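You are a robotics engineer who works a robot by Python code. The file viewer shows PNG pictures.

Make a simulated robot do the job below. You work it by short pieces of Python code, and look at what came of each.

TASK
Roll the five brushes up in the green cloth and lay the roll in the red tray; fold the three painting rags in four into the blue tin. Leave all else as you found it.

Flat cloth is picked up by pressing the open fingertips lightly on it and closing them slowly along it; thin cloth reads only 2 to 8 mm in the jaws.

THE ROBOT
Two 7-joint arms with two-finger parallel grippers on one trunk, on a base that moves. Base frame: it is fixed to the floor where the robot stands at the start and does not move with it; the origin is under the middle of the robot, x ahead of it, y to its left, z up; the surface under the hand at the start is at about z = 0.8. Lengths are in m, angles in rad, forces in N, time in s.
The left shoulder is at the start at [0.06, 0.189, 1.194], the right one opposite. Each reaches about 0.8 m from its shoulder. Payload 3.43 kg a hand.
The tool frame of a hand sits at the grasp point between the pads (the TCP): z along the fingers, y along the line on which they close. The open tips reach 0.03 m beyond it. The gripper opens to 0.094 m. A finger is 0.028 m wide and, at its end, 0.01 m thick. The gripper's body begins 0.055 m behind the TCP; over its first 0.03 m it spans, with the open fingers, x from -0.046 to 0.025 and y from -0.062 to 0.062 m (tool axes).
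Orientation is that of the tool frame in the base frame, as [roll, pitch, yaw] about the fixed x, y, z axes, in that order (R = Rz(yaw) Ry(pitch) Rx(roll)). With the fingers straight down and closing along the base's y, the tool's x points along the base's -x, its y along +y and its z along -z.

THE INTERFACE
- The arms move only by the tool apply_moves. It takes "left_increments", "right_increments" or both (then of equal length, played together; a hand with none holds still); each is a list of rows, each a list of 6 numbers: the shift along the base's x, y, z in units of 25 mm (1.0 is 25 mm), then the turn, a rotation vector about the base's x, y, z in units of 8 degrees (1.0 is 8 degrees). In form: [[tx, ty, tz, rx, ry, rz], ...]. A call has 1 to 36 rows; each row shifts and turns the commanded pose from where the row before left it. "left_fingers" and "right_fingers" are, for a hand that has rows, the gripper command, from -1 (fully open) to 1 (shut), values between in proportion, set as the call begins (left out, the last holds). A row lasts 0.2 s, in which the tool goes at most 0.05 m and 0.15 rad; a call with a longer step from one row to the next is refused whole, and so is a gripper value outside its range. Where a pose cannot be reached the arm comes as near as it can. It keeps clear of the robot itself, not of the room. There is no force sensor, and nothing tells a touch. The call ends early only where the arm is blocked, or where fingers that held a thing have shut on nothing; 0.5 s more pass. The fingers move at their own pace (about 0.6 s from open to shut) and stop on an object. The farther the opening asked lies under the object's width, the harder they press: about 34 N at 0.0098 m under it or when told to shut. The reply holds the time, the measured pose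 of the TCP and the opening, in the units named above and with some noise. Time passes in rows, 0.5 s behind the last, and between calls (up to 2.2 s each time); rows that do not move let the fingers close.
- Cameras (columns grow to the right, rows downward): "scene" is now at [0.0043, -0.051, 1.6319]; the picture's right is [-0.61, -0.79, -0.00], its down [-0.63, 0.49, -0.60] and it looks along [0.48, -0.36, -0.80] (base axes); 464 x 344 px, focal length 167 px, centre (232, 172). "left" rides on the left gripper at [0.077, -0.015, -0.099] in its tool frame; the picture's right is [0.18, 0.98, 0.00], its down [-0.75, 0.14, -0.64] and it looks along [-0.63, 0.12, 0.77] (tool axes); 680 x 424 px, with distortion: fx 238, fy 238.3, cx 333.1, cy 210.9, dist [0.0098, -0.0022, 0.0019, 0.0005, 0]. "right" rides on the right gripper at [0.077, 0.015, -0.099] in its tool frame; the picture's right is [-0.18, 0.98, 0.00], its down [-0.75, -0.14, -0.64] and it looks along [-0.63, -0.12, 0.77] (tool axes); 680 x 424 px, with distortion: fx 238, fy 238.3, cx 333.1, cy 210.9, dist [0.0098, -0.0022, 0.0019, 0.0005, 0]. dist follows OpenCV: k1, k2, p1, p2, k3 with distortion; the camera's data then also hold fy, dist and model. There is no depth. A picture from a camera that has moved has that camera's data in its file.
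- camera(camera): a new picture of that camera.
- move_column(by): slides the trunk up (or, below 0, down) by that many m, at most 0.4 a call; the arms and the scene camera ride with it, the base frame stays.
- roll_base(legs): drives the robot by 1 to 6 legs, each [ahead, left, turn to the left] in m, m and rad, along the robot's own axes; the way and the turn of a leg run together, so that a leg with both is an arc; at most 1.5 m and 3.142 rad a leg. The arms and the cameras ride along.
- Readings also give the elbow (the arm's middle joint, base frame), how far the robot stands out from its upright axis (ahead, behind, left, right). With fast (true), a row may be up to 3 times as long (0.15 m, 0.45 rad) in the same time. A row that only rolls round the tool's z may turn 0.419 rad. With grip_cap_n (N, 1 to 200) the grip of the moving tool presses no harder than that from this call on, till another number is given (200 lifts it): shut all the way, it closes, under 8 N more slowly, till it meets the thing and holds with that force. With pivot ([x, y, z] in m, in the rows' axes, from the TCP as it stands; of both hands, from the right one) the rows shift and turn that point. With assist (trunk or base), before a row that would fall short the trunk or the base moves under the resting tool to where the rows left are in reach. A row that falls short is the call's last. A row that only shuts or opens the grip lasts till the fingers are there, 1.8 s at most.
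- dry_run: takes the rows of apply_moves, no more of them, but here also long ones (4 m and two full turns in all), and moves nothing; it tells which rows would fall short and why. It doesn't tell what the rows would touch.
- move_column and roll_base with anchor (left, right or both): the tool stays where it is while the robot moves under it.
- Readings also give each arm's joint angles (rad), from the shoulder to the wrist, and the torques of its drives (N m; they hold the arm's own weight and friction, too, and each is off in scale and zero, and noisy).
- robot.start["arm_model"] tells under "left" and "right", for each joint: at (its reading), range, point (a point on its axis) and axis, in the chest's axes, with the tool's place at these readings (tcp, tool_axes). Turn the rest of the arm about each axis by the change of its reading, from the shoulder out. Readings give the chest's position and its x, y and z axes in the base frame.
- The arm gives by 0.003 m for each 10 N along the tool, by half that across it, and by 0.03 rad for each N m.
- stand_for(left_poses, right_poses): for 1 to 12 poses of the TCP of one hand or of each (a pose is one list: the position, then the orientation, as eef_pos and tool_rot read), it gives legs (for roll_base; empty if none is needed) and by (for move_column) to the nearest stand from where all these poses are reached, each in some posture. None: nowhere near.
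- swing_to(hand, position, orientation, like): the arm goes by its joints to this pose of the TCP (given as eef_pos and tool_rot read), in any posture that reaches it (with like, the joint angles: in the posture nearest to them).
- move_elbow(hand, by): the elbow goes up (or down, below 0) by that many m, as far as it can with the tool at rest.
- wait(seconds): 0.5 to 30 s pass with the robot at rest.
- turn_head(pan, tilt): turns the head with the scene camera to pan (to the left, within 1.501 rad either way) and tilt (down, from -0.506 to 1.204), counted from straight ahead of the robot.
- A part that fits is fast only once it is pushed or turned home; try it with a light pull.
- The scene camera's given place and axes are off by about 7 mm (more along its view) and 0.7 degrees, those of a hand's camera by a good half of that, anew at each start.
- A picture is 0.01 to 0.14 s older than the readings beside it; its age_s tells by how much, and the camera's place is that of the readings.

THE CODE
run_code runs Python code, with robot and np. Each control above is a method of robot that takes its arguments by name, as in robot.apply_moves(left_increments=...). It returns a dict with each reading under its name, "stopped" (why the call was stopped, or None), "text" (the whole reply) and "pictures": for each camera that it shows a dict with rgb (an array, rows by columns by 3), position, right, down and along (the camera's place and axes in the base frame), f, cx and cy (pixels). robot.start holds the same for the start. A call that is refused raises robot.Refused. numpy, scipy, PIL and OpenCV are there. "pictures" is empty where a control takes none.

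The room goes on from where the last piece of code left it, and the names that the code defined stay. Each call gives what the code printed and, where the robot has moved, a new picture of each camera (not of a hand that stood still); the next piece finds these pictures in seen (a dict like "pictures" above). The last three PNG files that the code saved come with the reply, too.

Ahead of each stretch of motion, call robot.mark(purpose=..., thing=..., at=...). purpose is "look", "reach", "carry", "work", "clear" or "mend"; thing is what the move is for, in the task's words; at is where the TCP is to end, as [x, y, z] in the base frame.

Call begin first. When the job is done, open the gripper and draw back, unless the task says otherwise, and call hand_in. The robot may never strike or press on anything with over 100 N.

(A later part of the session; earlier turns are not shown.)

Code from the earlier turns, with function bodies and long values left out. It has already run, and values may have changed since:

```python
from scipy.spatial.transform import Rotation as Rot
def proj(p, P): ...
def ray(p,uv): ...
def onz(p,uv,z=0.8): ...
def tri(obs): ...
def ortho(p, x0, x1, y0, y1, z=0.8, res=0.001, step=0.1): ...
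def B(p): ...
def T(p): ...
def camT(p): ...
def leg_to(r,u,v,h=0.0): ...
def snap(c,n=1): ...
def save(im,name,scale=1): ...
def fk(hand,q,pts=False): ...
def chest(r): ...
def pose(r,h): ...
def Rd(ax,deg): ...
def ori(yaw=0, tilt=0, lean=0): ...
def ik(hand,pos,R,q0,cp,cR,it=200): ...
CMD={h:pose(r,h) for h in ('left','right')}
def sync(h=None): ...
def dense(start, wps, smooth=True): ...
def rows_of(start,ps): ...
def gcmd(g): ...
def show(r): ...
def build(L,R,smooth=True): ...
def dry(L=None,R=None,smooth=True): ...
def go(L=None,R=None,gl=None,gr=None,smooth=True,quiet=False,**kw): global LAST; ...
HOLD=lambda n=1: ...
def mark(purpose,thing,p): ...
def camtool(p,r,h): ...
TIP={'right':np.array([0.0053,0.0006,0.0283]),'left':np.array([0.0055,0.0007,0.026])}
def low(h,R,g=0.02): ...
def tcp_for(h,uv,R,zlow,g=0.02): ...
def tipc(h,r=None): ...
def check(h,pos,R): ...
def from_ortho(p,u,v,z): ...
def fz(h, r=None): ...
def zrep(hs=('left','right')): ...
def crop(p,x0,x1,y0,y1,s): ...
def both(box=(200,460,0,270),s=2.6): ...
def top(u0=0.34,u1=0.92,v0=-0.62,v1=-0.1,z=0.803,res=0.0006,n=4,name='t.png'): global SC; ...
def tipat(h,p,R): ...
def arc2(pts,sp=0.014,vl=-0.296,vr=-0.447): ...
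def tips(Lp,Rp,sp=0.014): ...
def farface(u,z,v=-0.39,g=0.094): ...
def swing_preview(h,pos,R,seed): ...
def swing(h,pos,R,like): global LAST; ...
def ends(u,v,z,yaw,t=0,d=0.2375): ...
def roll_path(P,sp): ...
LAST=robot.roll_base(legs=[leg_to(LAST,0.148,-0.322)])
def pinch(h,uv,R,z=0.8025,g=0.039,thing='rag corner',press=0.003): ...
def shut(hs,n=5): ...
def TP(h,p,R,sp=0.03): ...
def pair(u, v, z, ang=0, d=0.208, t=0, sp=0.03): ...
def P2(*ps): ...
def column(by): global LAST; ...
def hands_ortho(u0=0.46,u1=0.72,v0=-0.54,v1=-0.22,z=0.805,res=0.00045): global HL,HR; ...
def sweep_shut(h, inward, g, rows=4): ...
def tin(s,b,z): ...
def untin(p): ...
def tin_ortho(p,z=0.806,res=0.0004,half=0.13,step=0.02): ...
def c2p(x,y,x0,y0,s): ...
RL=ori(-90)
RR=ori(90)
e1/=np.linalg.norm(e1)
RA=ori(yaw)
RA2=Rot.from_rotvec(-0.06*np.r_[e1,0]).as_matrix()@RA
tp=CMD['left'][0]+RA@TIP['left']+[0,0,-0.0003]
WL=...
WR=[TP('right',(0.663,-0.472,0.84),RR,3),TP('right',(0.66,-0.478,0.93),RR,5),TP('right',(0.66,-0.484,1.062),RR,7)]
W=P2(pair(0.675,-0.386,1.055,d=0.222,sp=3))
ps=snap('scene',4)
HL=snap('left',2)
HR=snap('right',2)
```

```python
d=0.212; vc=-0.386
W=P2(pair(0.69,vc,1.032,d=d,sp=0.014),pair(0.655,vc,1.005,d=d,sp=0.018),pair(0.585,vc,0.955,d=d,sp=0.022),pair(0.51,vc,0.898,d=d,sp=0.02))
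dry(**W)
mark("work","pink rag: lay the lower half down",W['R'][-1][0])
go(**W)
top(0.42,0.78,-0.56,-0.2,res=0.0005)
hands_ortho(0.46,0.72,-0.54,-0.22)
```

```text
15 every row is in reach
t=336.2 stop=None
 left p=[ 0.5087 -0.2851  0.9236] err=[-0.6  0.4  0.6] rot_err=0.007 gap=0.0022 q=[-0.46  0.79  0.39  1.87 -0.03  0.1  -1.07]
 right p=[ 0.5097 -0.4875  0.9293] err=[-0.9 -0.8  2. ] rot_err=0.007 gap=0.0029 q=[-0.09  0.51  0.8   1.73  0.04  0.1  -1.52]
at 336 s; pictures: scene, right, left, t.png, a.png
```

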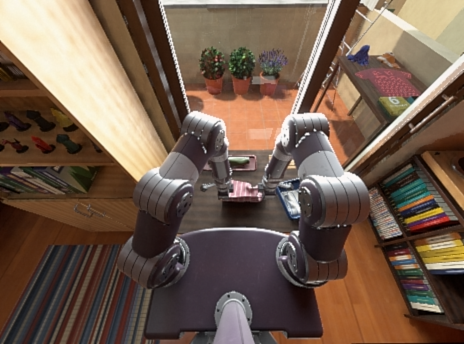

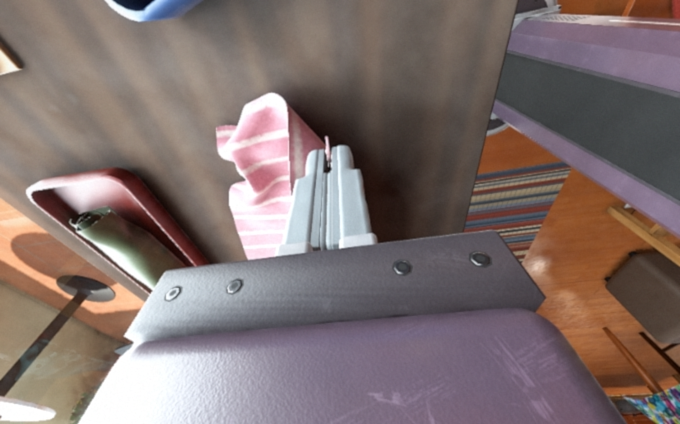

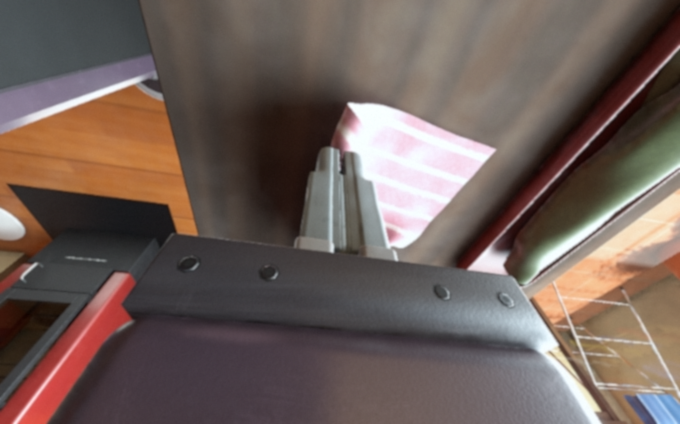

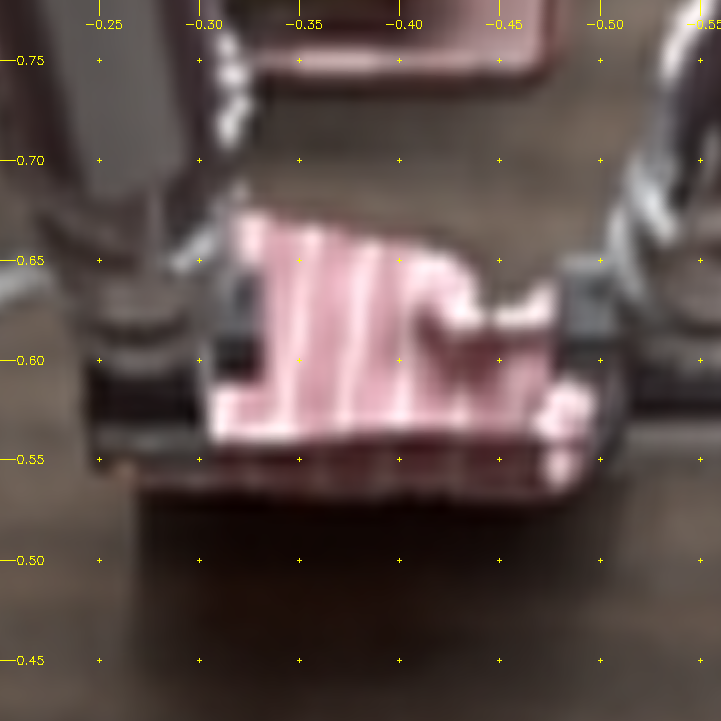

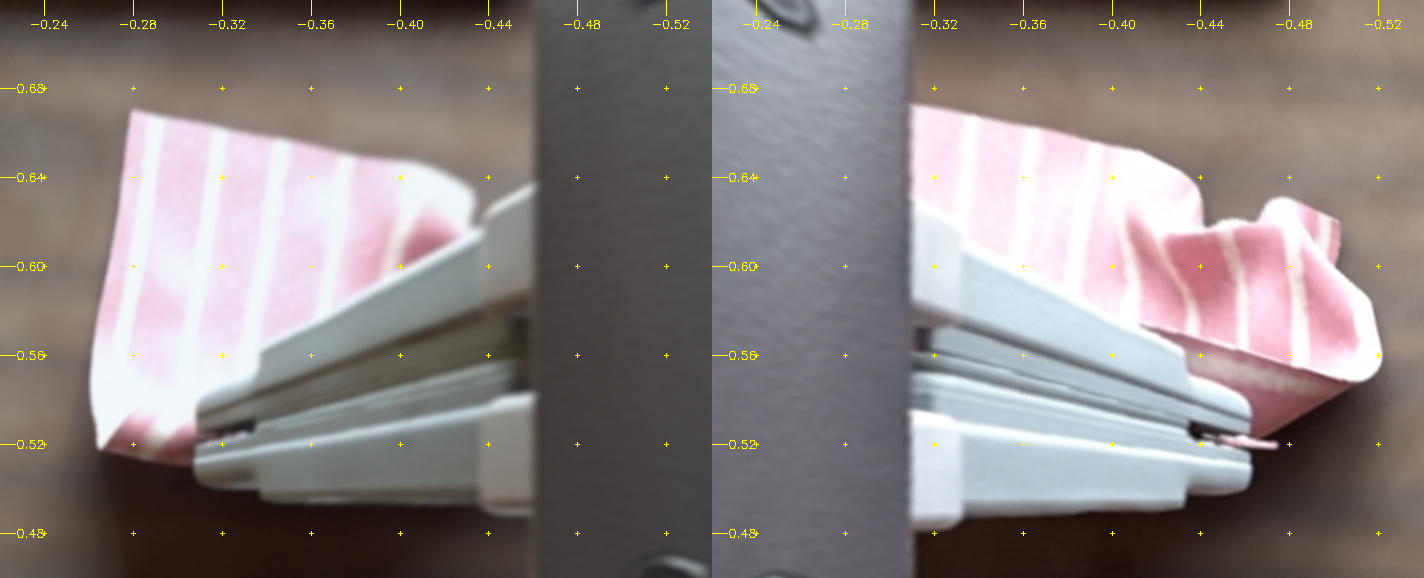

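```python
W=P2(pair(0.45,vc-0.004,0.865,d=d,sp=0.018),pair(0.395,vc-0.008,0.845,d=d,sp=0.016))
print(check('left',*W['L'][-1][:2]),check('right',*W['R'][-1][:2]))
dry(**W)
```

```text
(array([-0.7 ,  0.85,  0.59,  1.97,  0.01, -0.26, -0.87]), np.float64(0.0)) (array([-0.1 ,  0.51,  1.12,  1.8 , -0.  , -0.29, -1.47]), np.float64(0.0))
9 every row is in reach
at 336 s; pictures: scene
```

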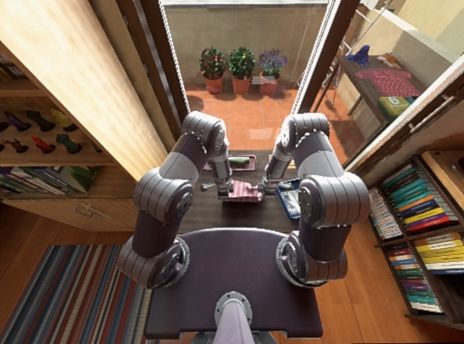

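```python
mark("work","pink rag: draw it flat",W['R'][-1][0])
go(**W)
top(0.36,0.72,-0.56,-0.2,res=0.0005)
hands_ortho(0.36,0.68,-0.56,-0.22,res=0.0005)
```

```text
t=338.3 stop=None
 left p=[ 0.3935 -0.2937  0.8706] err=[-0.8 -0.2  0.6] rot_err=0.008 gap=0.0022 q=[-0.71  0.89  0.53  2.    0.02 -0.29 -0.87]
 right p=[ 0.3943 -0.4956  0.8764] err=[-1.3 -0.9  2.1] rot_err=0.004 gap=0.0029 q=[-0.1   0.51  1.12  1.81 -0.01 -0.3  -1.46]
at 339 s; pictures: scene, right, left, t.png, a.png
```

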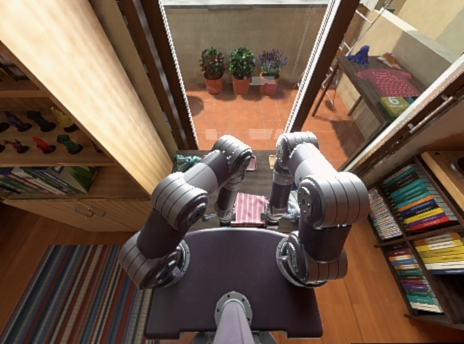

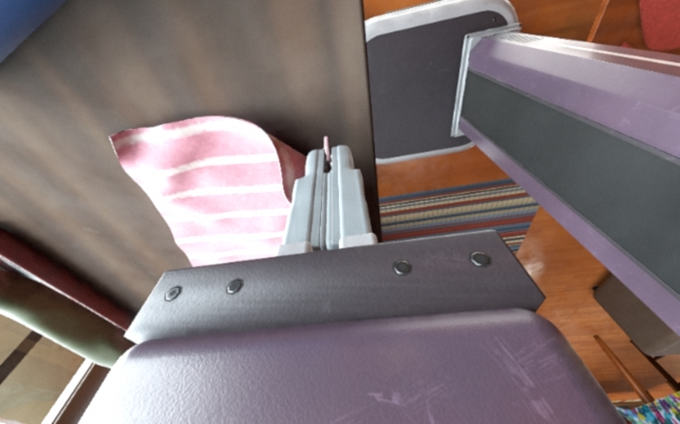

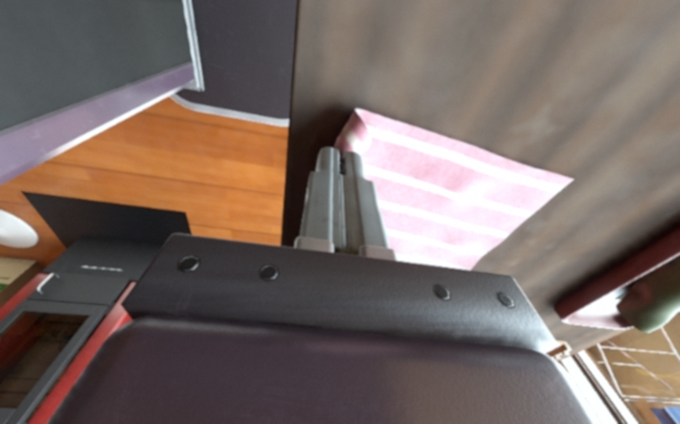

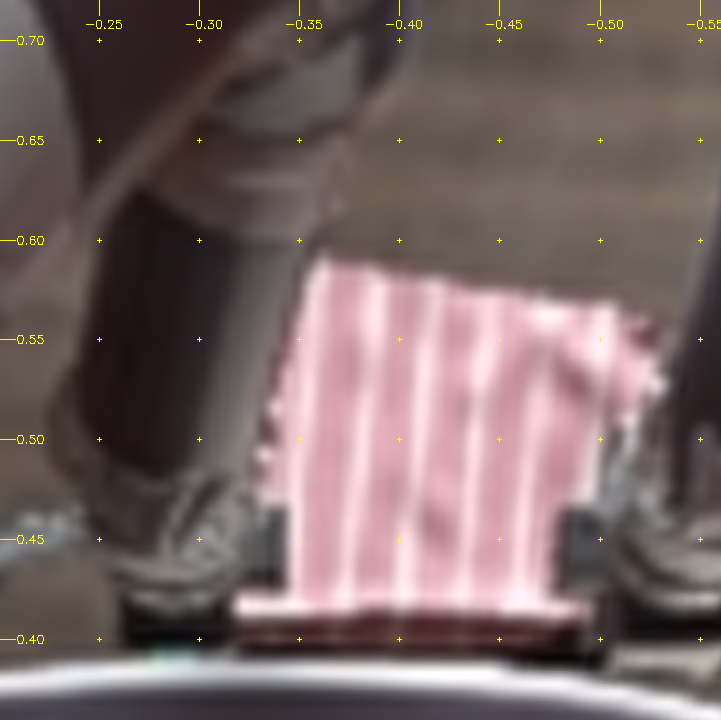

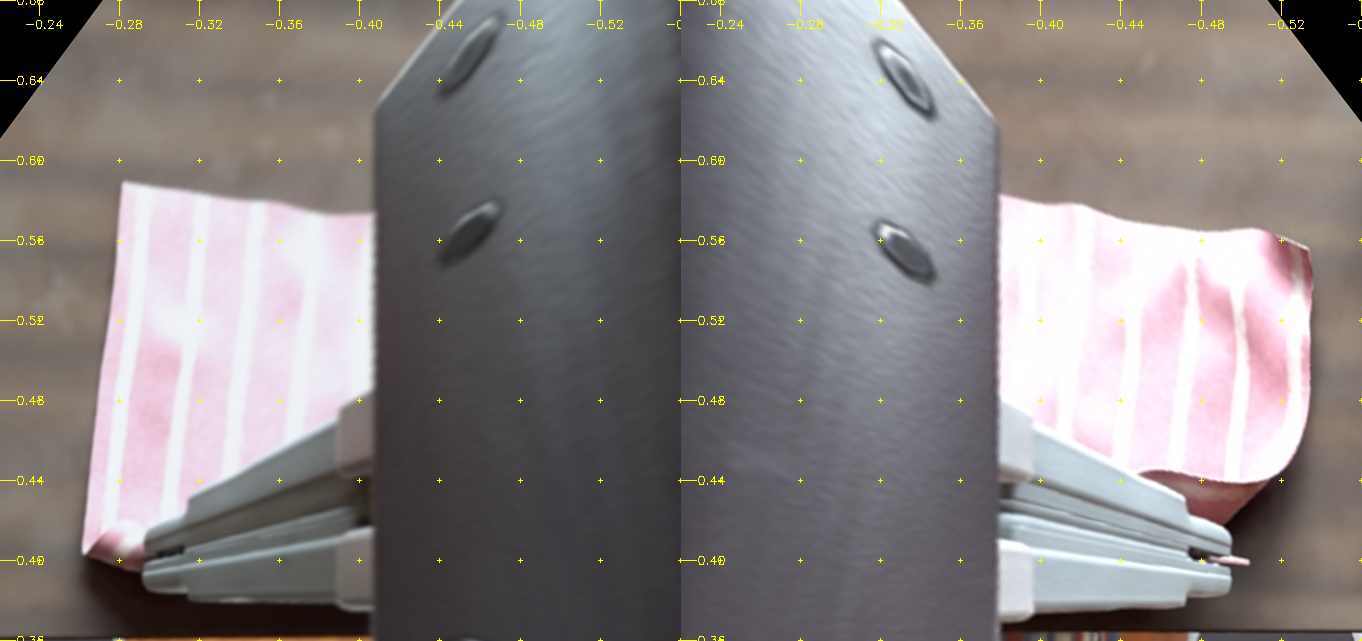

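```python
Ls=[(0.412,-0.291,0.868,-91),(0.452,-0.297,0.886,-93),(0.50,-0.305,0.877,-95),(0.537,-0.310,0.85,-96),(0.555,-0.312,0.826,-96.5),(0.555,-0.312,0.811,-96.5)]
Rs=[(0.402,-0.502,0.870,92),(0.434,-0.507,0.888,100),(0.478,-0.514,0.879,110),(0.514,-0.519,0.852,118),(0.532,-0.521,0.828,122),(0.532,-0.521,0.813,122)]
ns=[2,3,3,3,3,2]
WL=[TP('left',a[:3],ori(a[3]),n) for a,n in zip(Ls,ns)]; WR=[TP('right',a[:3],ori(a[3]),n) for a,n in zip(Rs,ns)]
dry(L=WL,R=WR)
mark("work","pink rag: first fold",WR[-1][0])
go(L=WL,R=WR)
top(0.36,0.72,-0.6,-0.2,res=0.0005)
hands_ortho(0.38,0.64,-0.58,-0.25,res=0.00048)
save(np.hstack([crop(HL,180,480,0,270,2.3),crop(HR,180,480,0,270,2.3)]),'b.png')
```

```text
16 every row is in reach
t=342.2 stop=None
 left p=[ 0.5532 -0.3185  0.8385] err=[-0.5 -1.2  1.5] rot_err=0.003 gap=0.0022 q=[-0.48  1.11  0.39  1.45  0.02  0.19 -1.22]
 right p=[ 0.5286 -0.5167  0.8432] err=[-1.1 -0.5  1.9] rot_err=0.009 gap=0.0029 q=[ 0.01  1.    0.48  1.7  -0.13 -0.05 -2.  ]
at 342 s; pictures: scene, right, left, t.png, a.png, b.png
```

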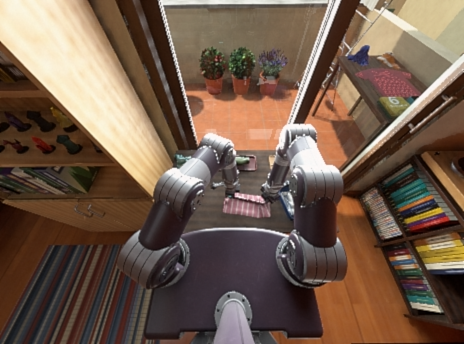

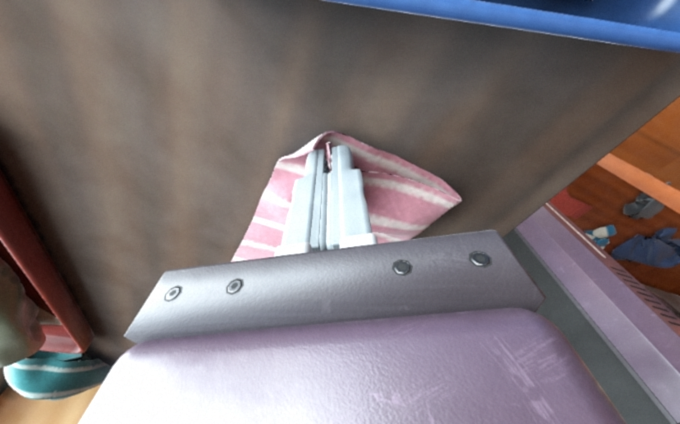

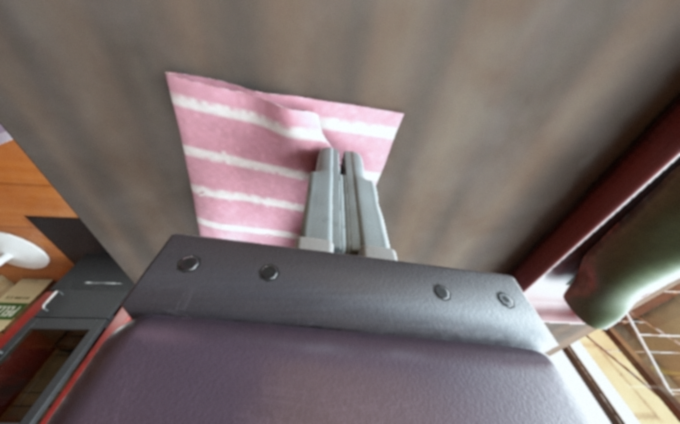

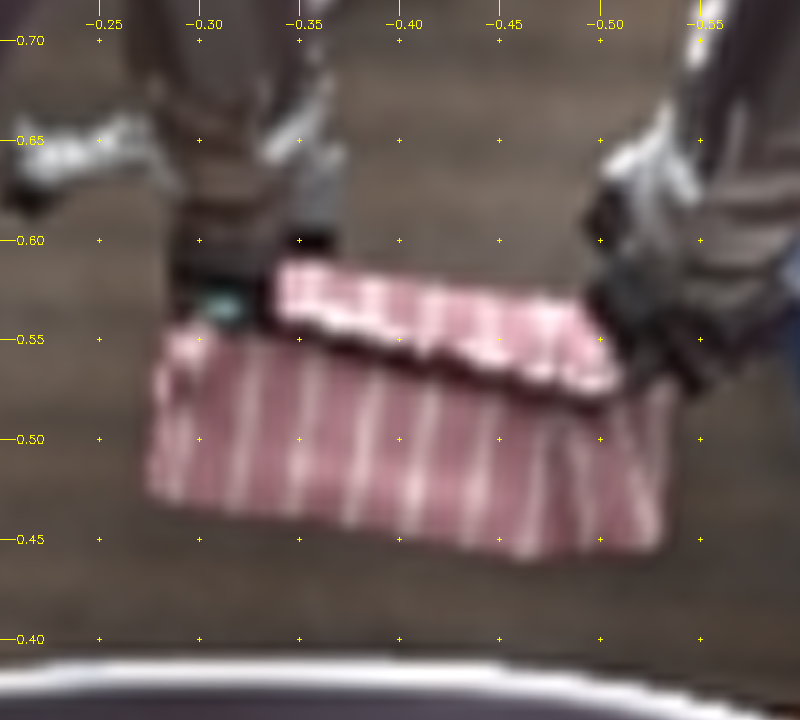

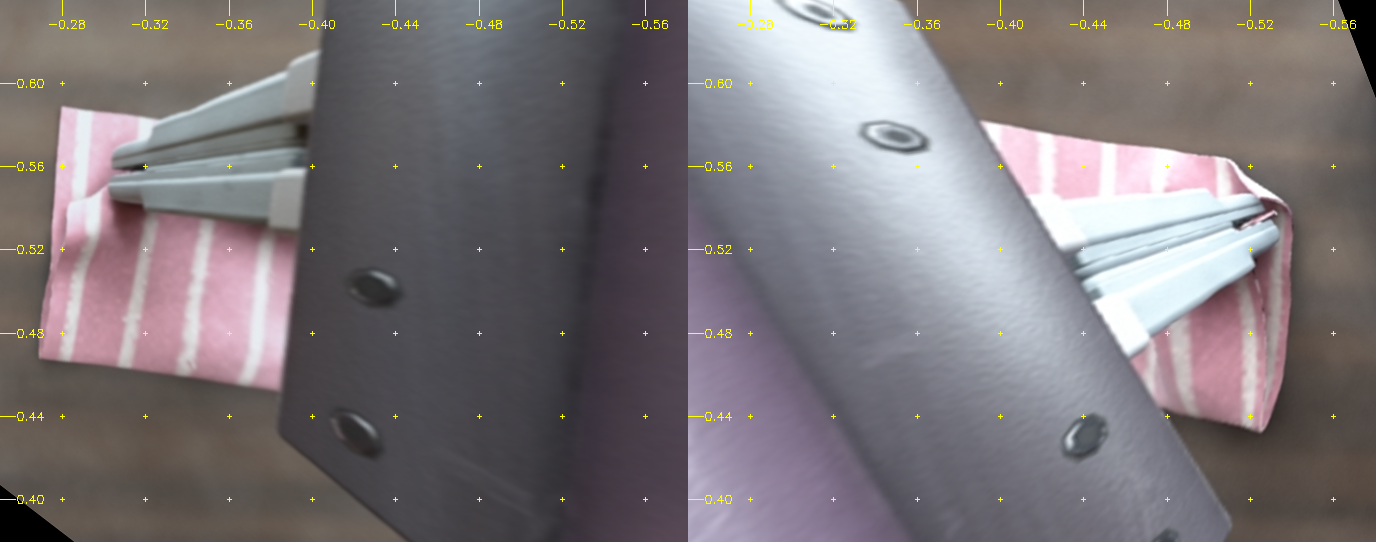

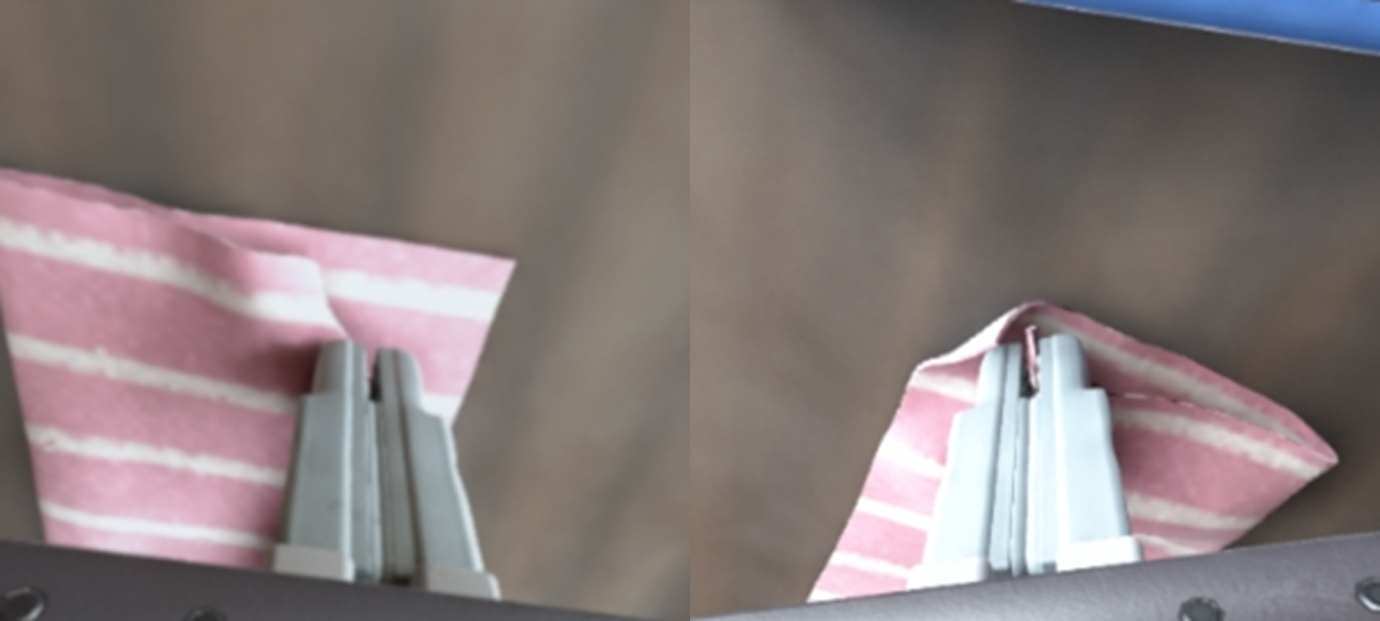

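```python
RLq=ori(-96.5); RRq=ori(122)
eL=np.array([0.993,-0.113,0]); eR=np.array([np.cos(np.radians(32)),np.sin(np.radians(32)),0])
l0=np.array([0.554,-0.312,0.8045]); r0=np.array([0.531,-0.521,0.8075])
mark("clear","pink rag: let go of the first fold",tipat('right',r0,RRq))
go(L=[TP('left',l0,RLq,2)],R=[TP('right',r0,RRq,2)],quiet=True); zrep()
for g in (0.016,0.03):
    go(L=[TP('left',l0+eL*(g-0.002)/2,RLq,1)],R=[TP('right',r0+eR*(g-0.003)/2,RRq,1)],gl=g,gr=g,quiet=True,smooth=False); zrep()
hands_ortho(0.38,0.64,-0.58,-0.25,res=0.00048)
save(np.hstack([crop(HL,220,460,40,250,2.9),crop(HR,220,460,40,250,2.9)]),'b.png')
```

```text
left low cmd 0.8045 meas 0.8068 (array([-0.39, -0.24, -0.08]), array([-9.85, -4.28,  1.01]))
right low cmd 0.8075 meas 0.8097 (array([-0.32, -0.18, -0.02]), array([-11.28,  -5.44,   0.74]))
left low cmd 0.8045 meas 0.8060 (array([-0.39, -0.25, -0.09]), array([-10.58,  -5.78,  -1.13]))
right low cmd 0.8075 meas 0.8099 (array([-0.32, -0.19, -0.03]), array([-12.95,  -6.38,  -0.91]))
left low cmd 0.8045 meas 0.8065 (array([-0.4 , -0.26, -0.1 ]), array([-11.27,  -6.1 ,  -1.36]))
right low cmd 0.8075 meas 0.8100 (array([-0.33, -0.2 , -0.04]), array([-12.49,  -7.01,  -0.23]))
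at 345 s; pictures: scene, right, left, a.png, b.png
```

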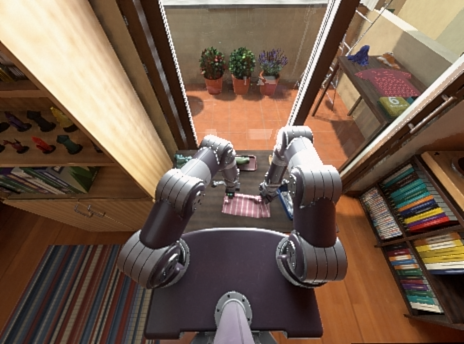

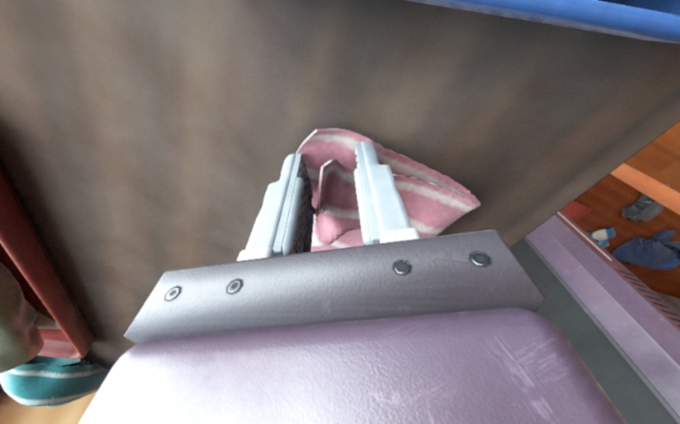

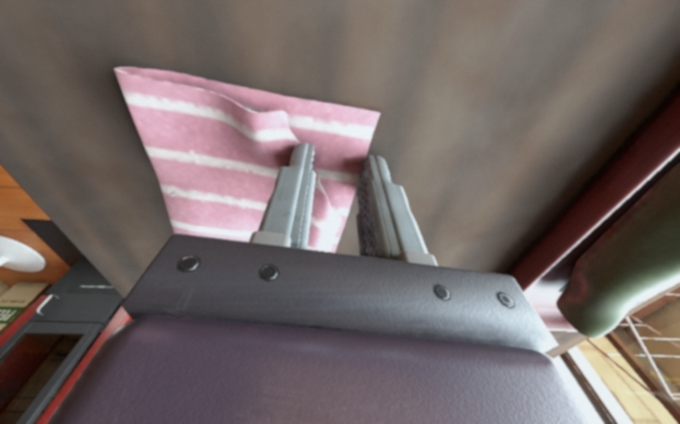

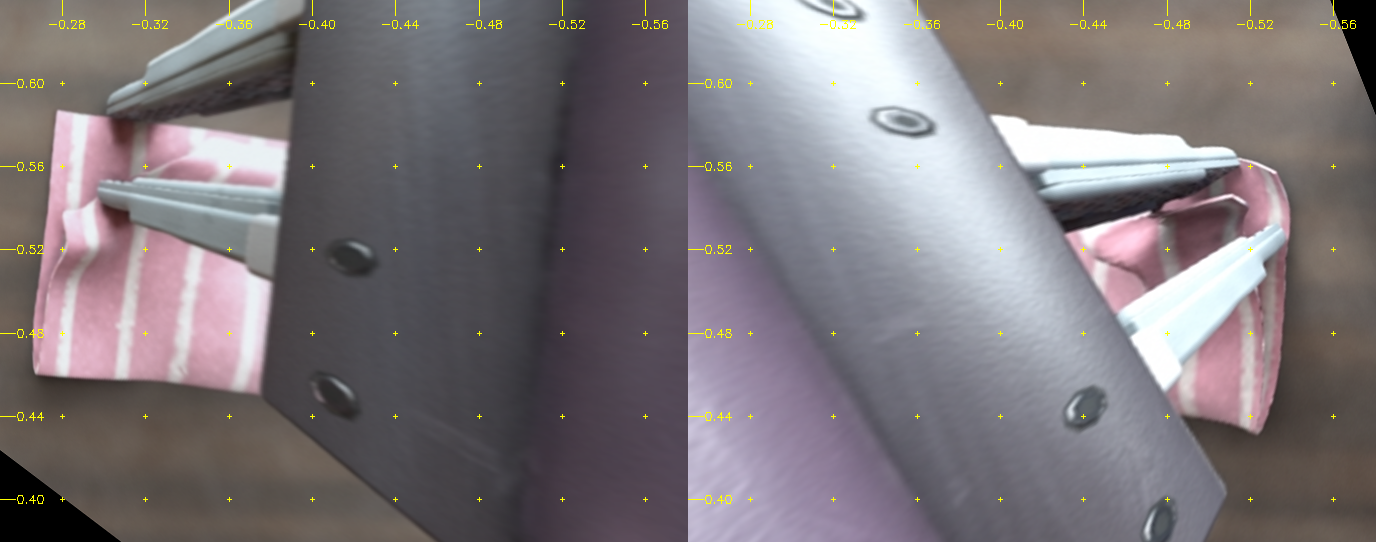

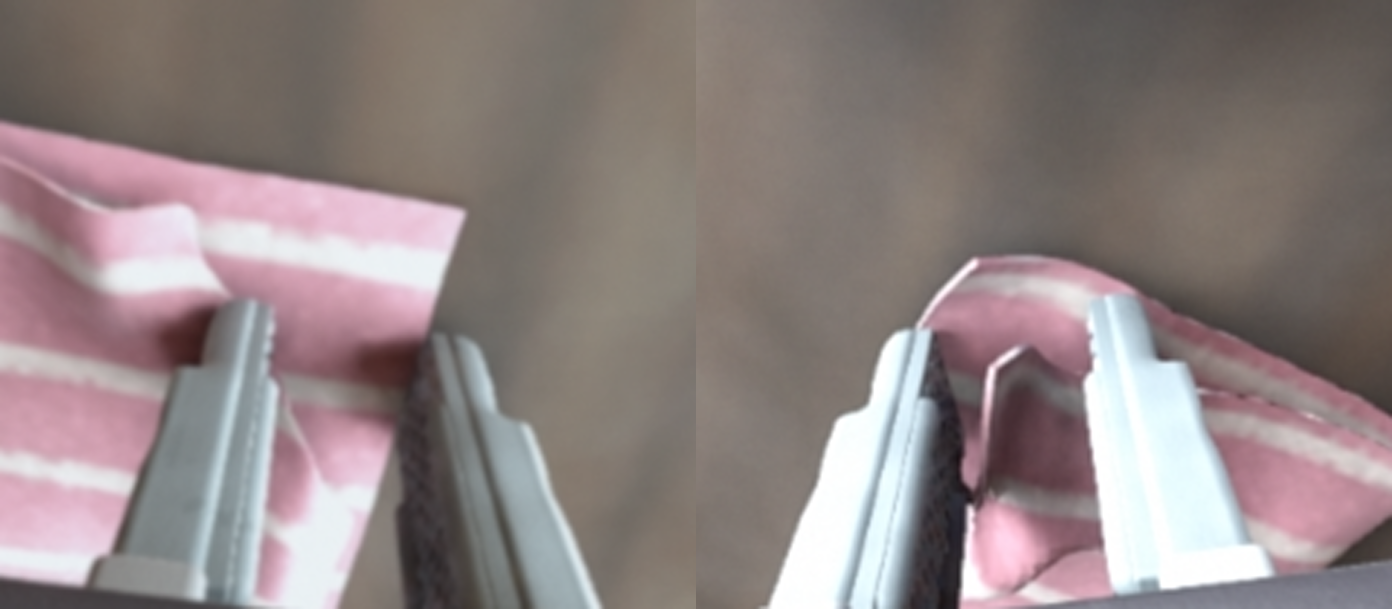

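```python
WL=[TP('left',l0+eL*0.014+[0,0,0.012],RLq,1),TP('left',(0.555,-0.315,0.85),RLq,3)]
WR=[TP('right',r0+eR*0.0135+[0,0,0.012],RRq,1),TP('right',(0.535,-0.50,0.86),ori(110),3)]
mark("clear","pink rag",WR[-1][0])
go(L=WL,R=WR,quiet=True)
hands_ortho(0.38,0.64,-0.58,-0.25,res=0.00048)
save(np.hstack([crop(HL,220,460,40,250,2.9),crop(HR,220,460,40,250,2.9)]),'b.png')
top(0.40,0.66,-0.58,-0.24,res=0.0004)
```

```text
at 346 s; pictures: scene, right, left, a.png, b.png, t.png
```

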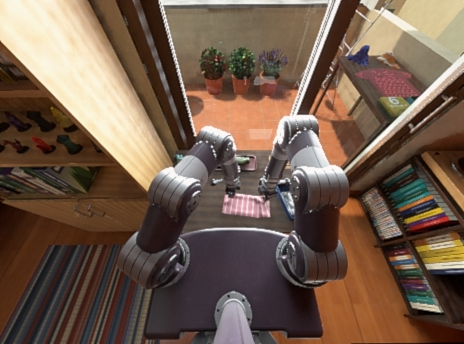

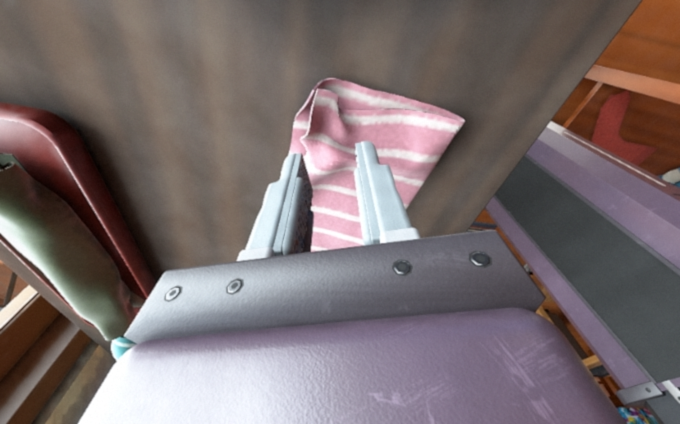

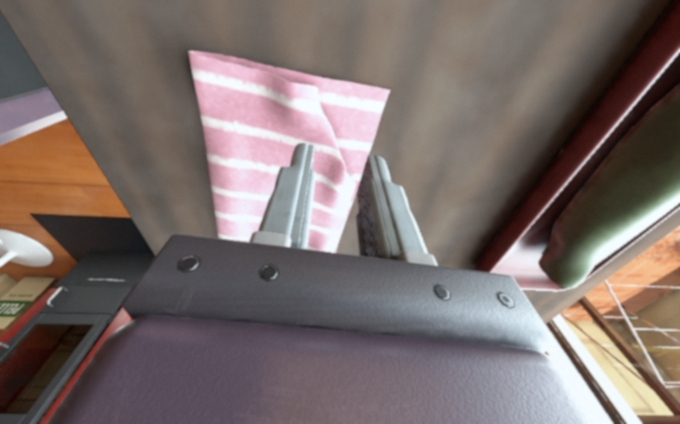

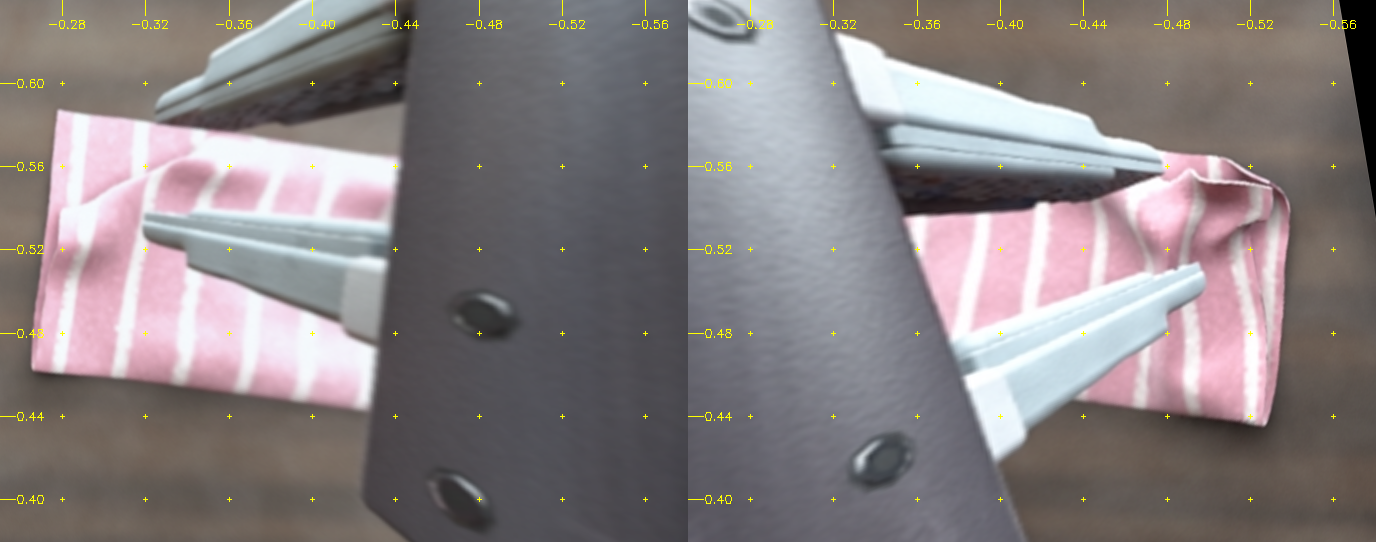

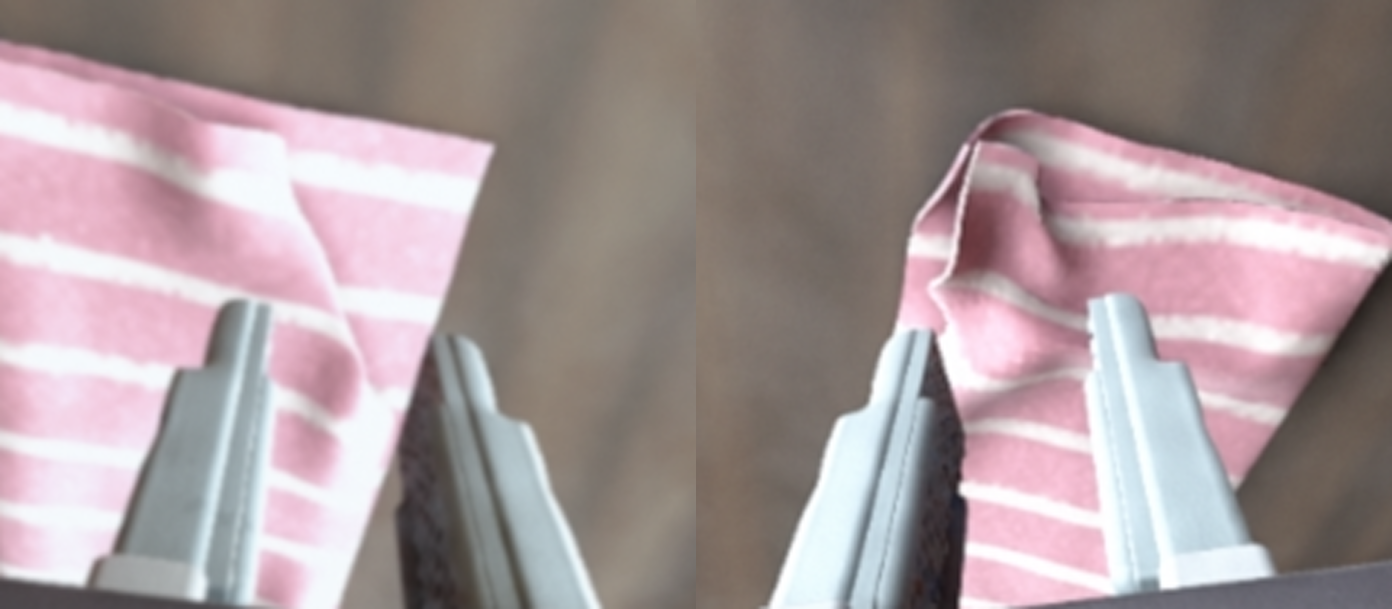

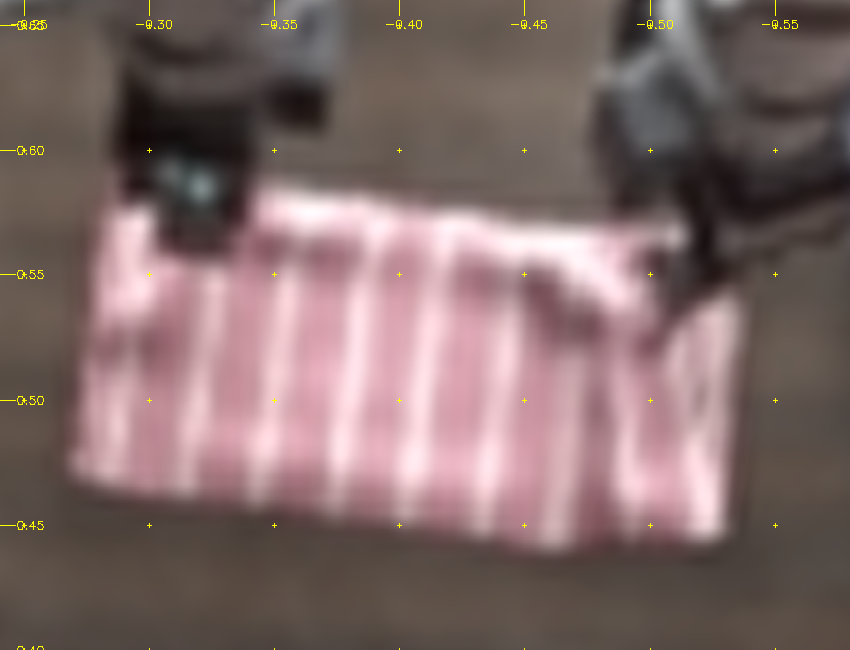

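```python
f0=onz(HL,c2p(283,140,220,40,2.9),0.812); f1=onz(HL,c2p(330,275,220,40,2.9),0.812); f2=onz(HL,c2p(385,400,220,40,2.9),0.812); cl=onz(HL,c2p(495,145,220,40,2.9),0.804)
t_=(f1-f0)[:2]; t_/=np.linalg.norm(t_); n_=np.array([-t_[1],t_[0]]); print(f0,f1,f2,cl,t_,n_)
foot=f0[:2]+t_*0.024; print(foot)
yaw=np.degrees(np.arctan2(t_[1],t_[0])); print(yaw)
RF=Rot.from_rotvec(-0.04*np.r_[t_,0]).as_matrix()@ori(yaw)
c=foot-0.005*n_
p=tipat('left',(c[0],c[1],0.8045),RF); mark("mend","pink rag: tucked corner",p)
go(L=[(p+[0,0,0.022],RF,0.012),(p+[0,0,0.008],RF,0.008),(p,RF,0.004)],gl=0.028,quiet=True); zrep(['left']); print(tipc('left'))
HL=snap('left',2); save(crop(HL,220,460,40,250,4),'b.png')
```

```text
[ 0.54029845 -0.27847201  0.812     ] [ 0.55260793 -0.30750727  0.812     ] [ 0.57035042 -0.34170281  0.812     ] [ 0.58805499 -0.2778589   0.804     ] [ 0.39032118 -0.92067876] [0.92067876 0.39032118]
[ 0.54966616 -0.3005683 ]
-67.02551433800652
left low cmd 0.8038 meas 0.8052 (array([-0.38, -0.24, -0.08]), array([-10.75,  -5.76,  -0.57]))
[ 0.54363735 -0.30213537  0.80590372]
at 348 s; pictures: scene, left, b.png
```

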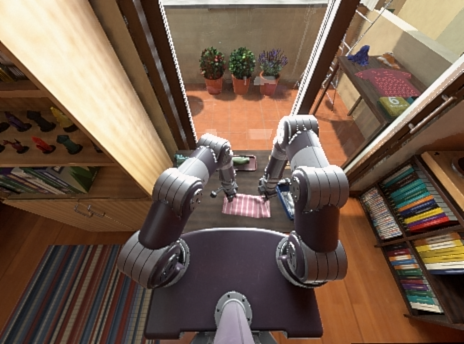

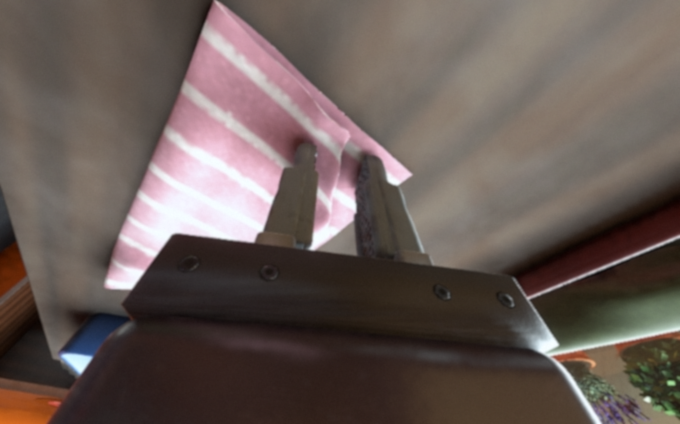

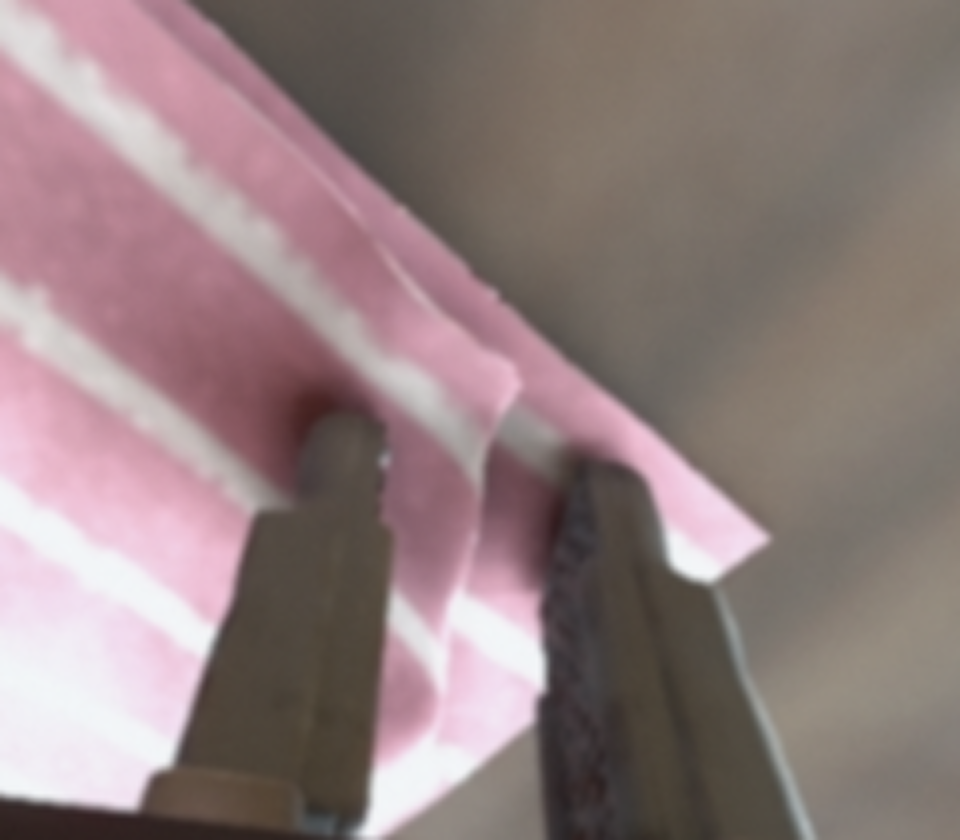

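```python
shut(['left'],4)
print(LAST['left_finger_gap'])
if LAST['left_finger_gap']>0.001:
    RF2=Rot.from_rotvec(np.radians(20)*np.r_[t_,0]).as_matrix()@ori(yaw)
    print(RF2[:,2])
    c2=foot-0.02*n_
    W=[TP('left',(c[0]-0.003,c[1]-0.001,0.818),ori(yaw),2),TP('left',(c2[0],c2[1],0.845),RF2,3)]
    dry(L=W)
HL=snap('left',2); save(crop(HL,220,460,40,250,4),'b.png')
```

```text
t=351.1 stop=None
 left p=[ 0.5462 -0.3067  0.8322] err=[-1.3  0.8  1.7] rot_err=0.005 gap=0.0022 q=[-0.45  1.11  0.42  1.44  0.14  0.19 -0.85]
 right p=[ 0.5316 -0.496   0.8906] err=[-2.2 -1.2  2.3] rot_err=0.007 gap=0.0302 q=[-0.06  0.83  0.51  1.77  0.08  0.02 -1.94]
0.0022
[ 0.31489068  0.13349771 -0.93969262]
6 every row is in reach
at 351 s; pictures: scene, left, b.png
```

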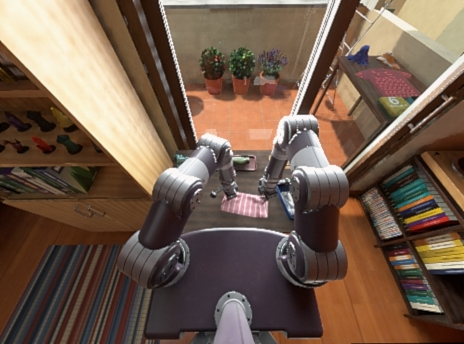

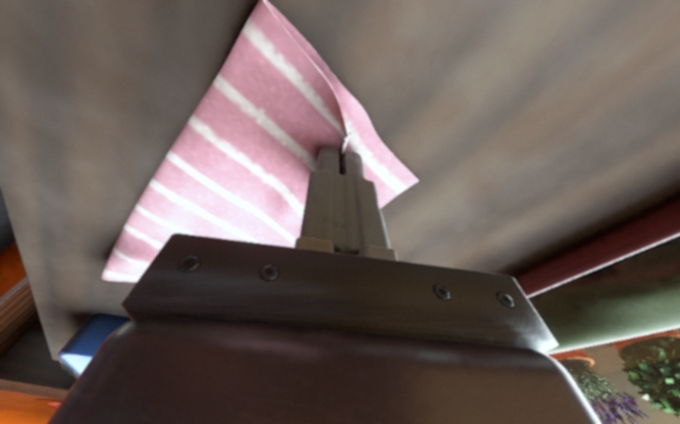

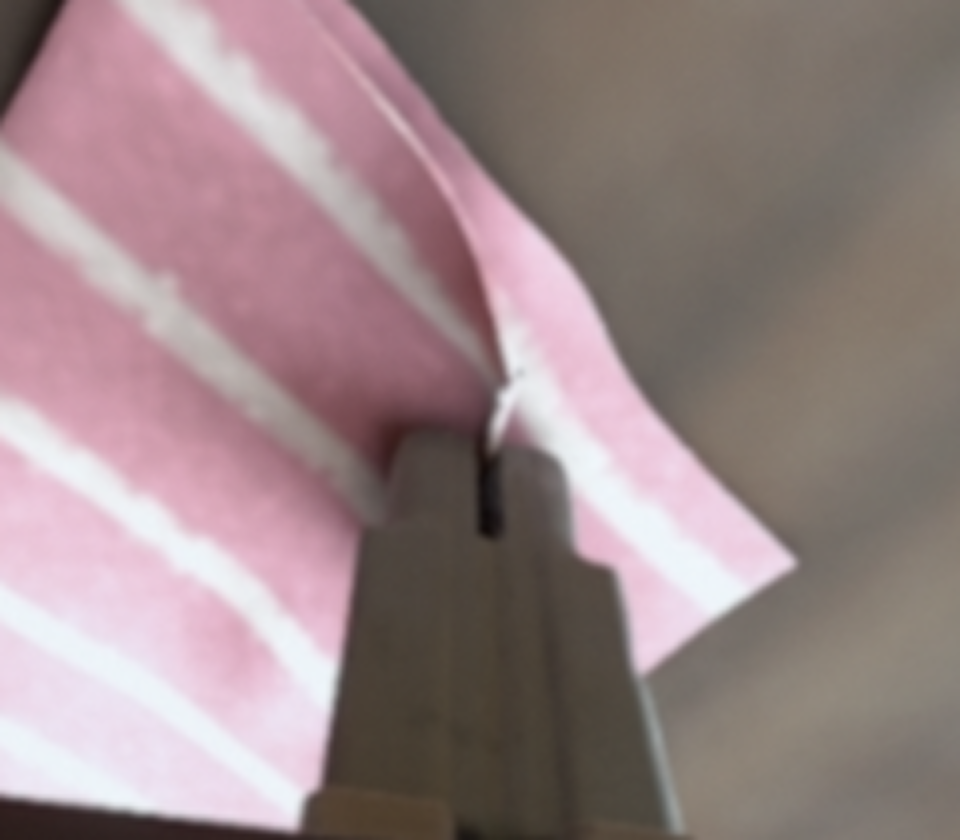

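```python
mark("mend","pink rag: tucked corner",W[-1][0])
go(L=W,quiet=True)
HL=snap('left',2); save(crop(HL,200,460,0,250,4),'b.png'); top(0.40,0.66,-0.58,-0.24,res=0.0004); print(tipc('left'),LAST['left_finger_gap'])
```

```text
[ 0.52976127 -0.30765238  0.84516111] 0.0022
at 353 s; pictures: scene, left, b.png, t.png
```

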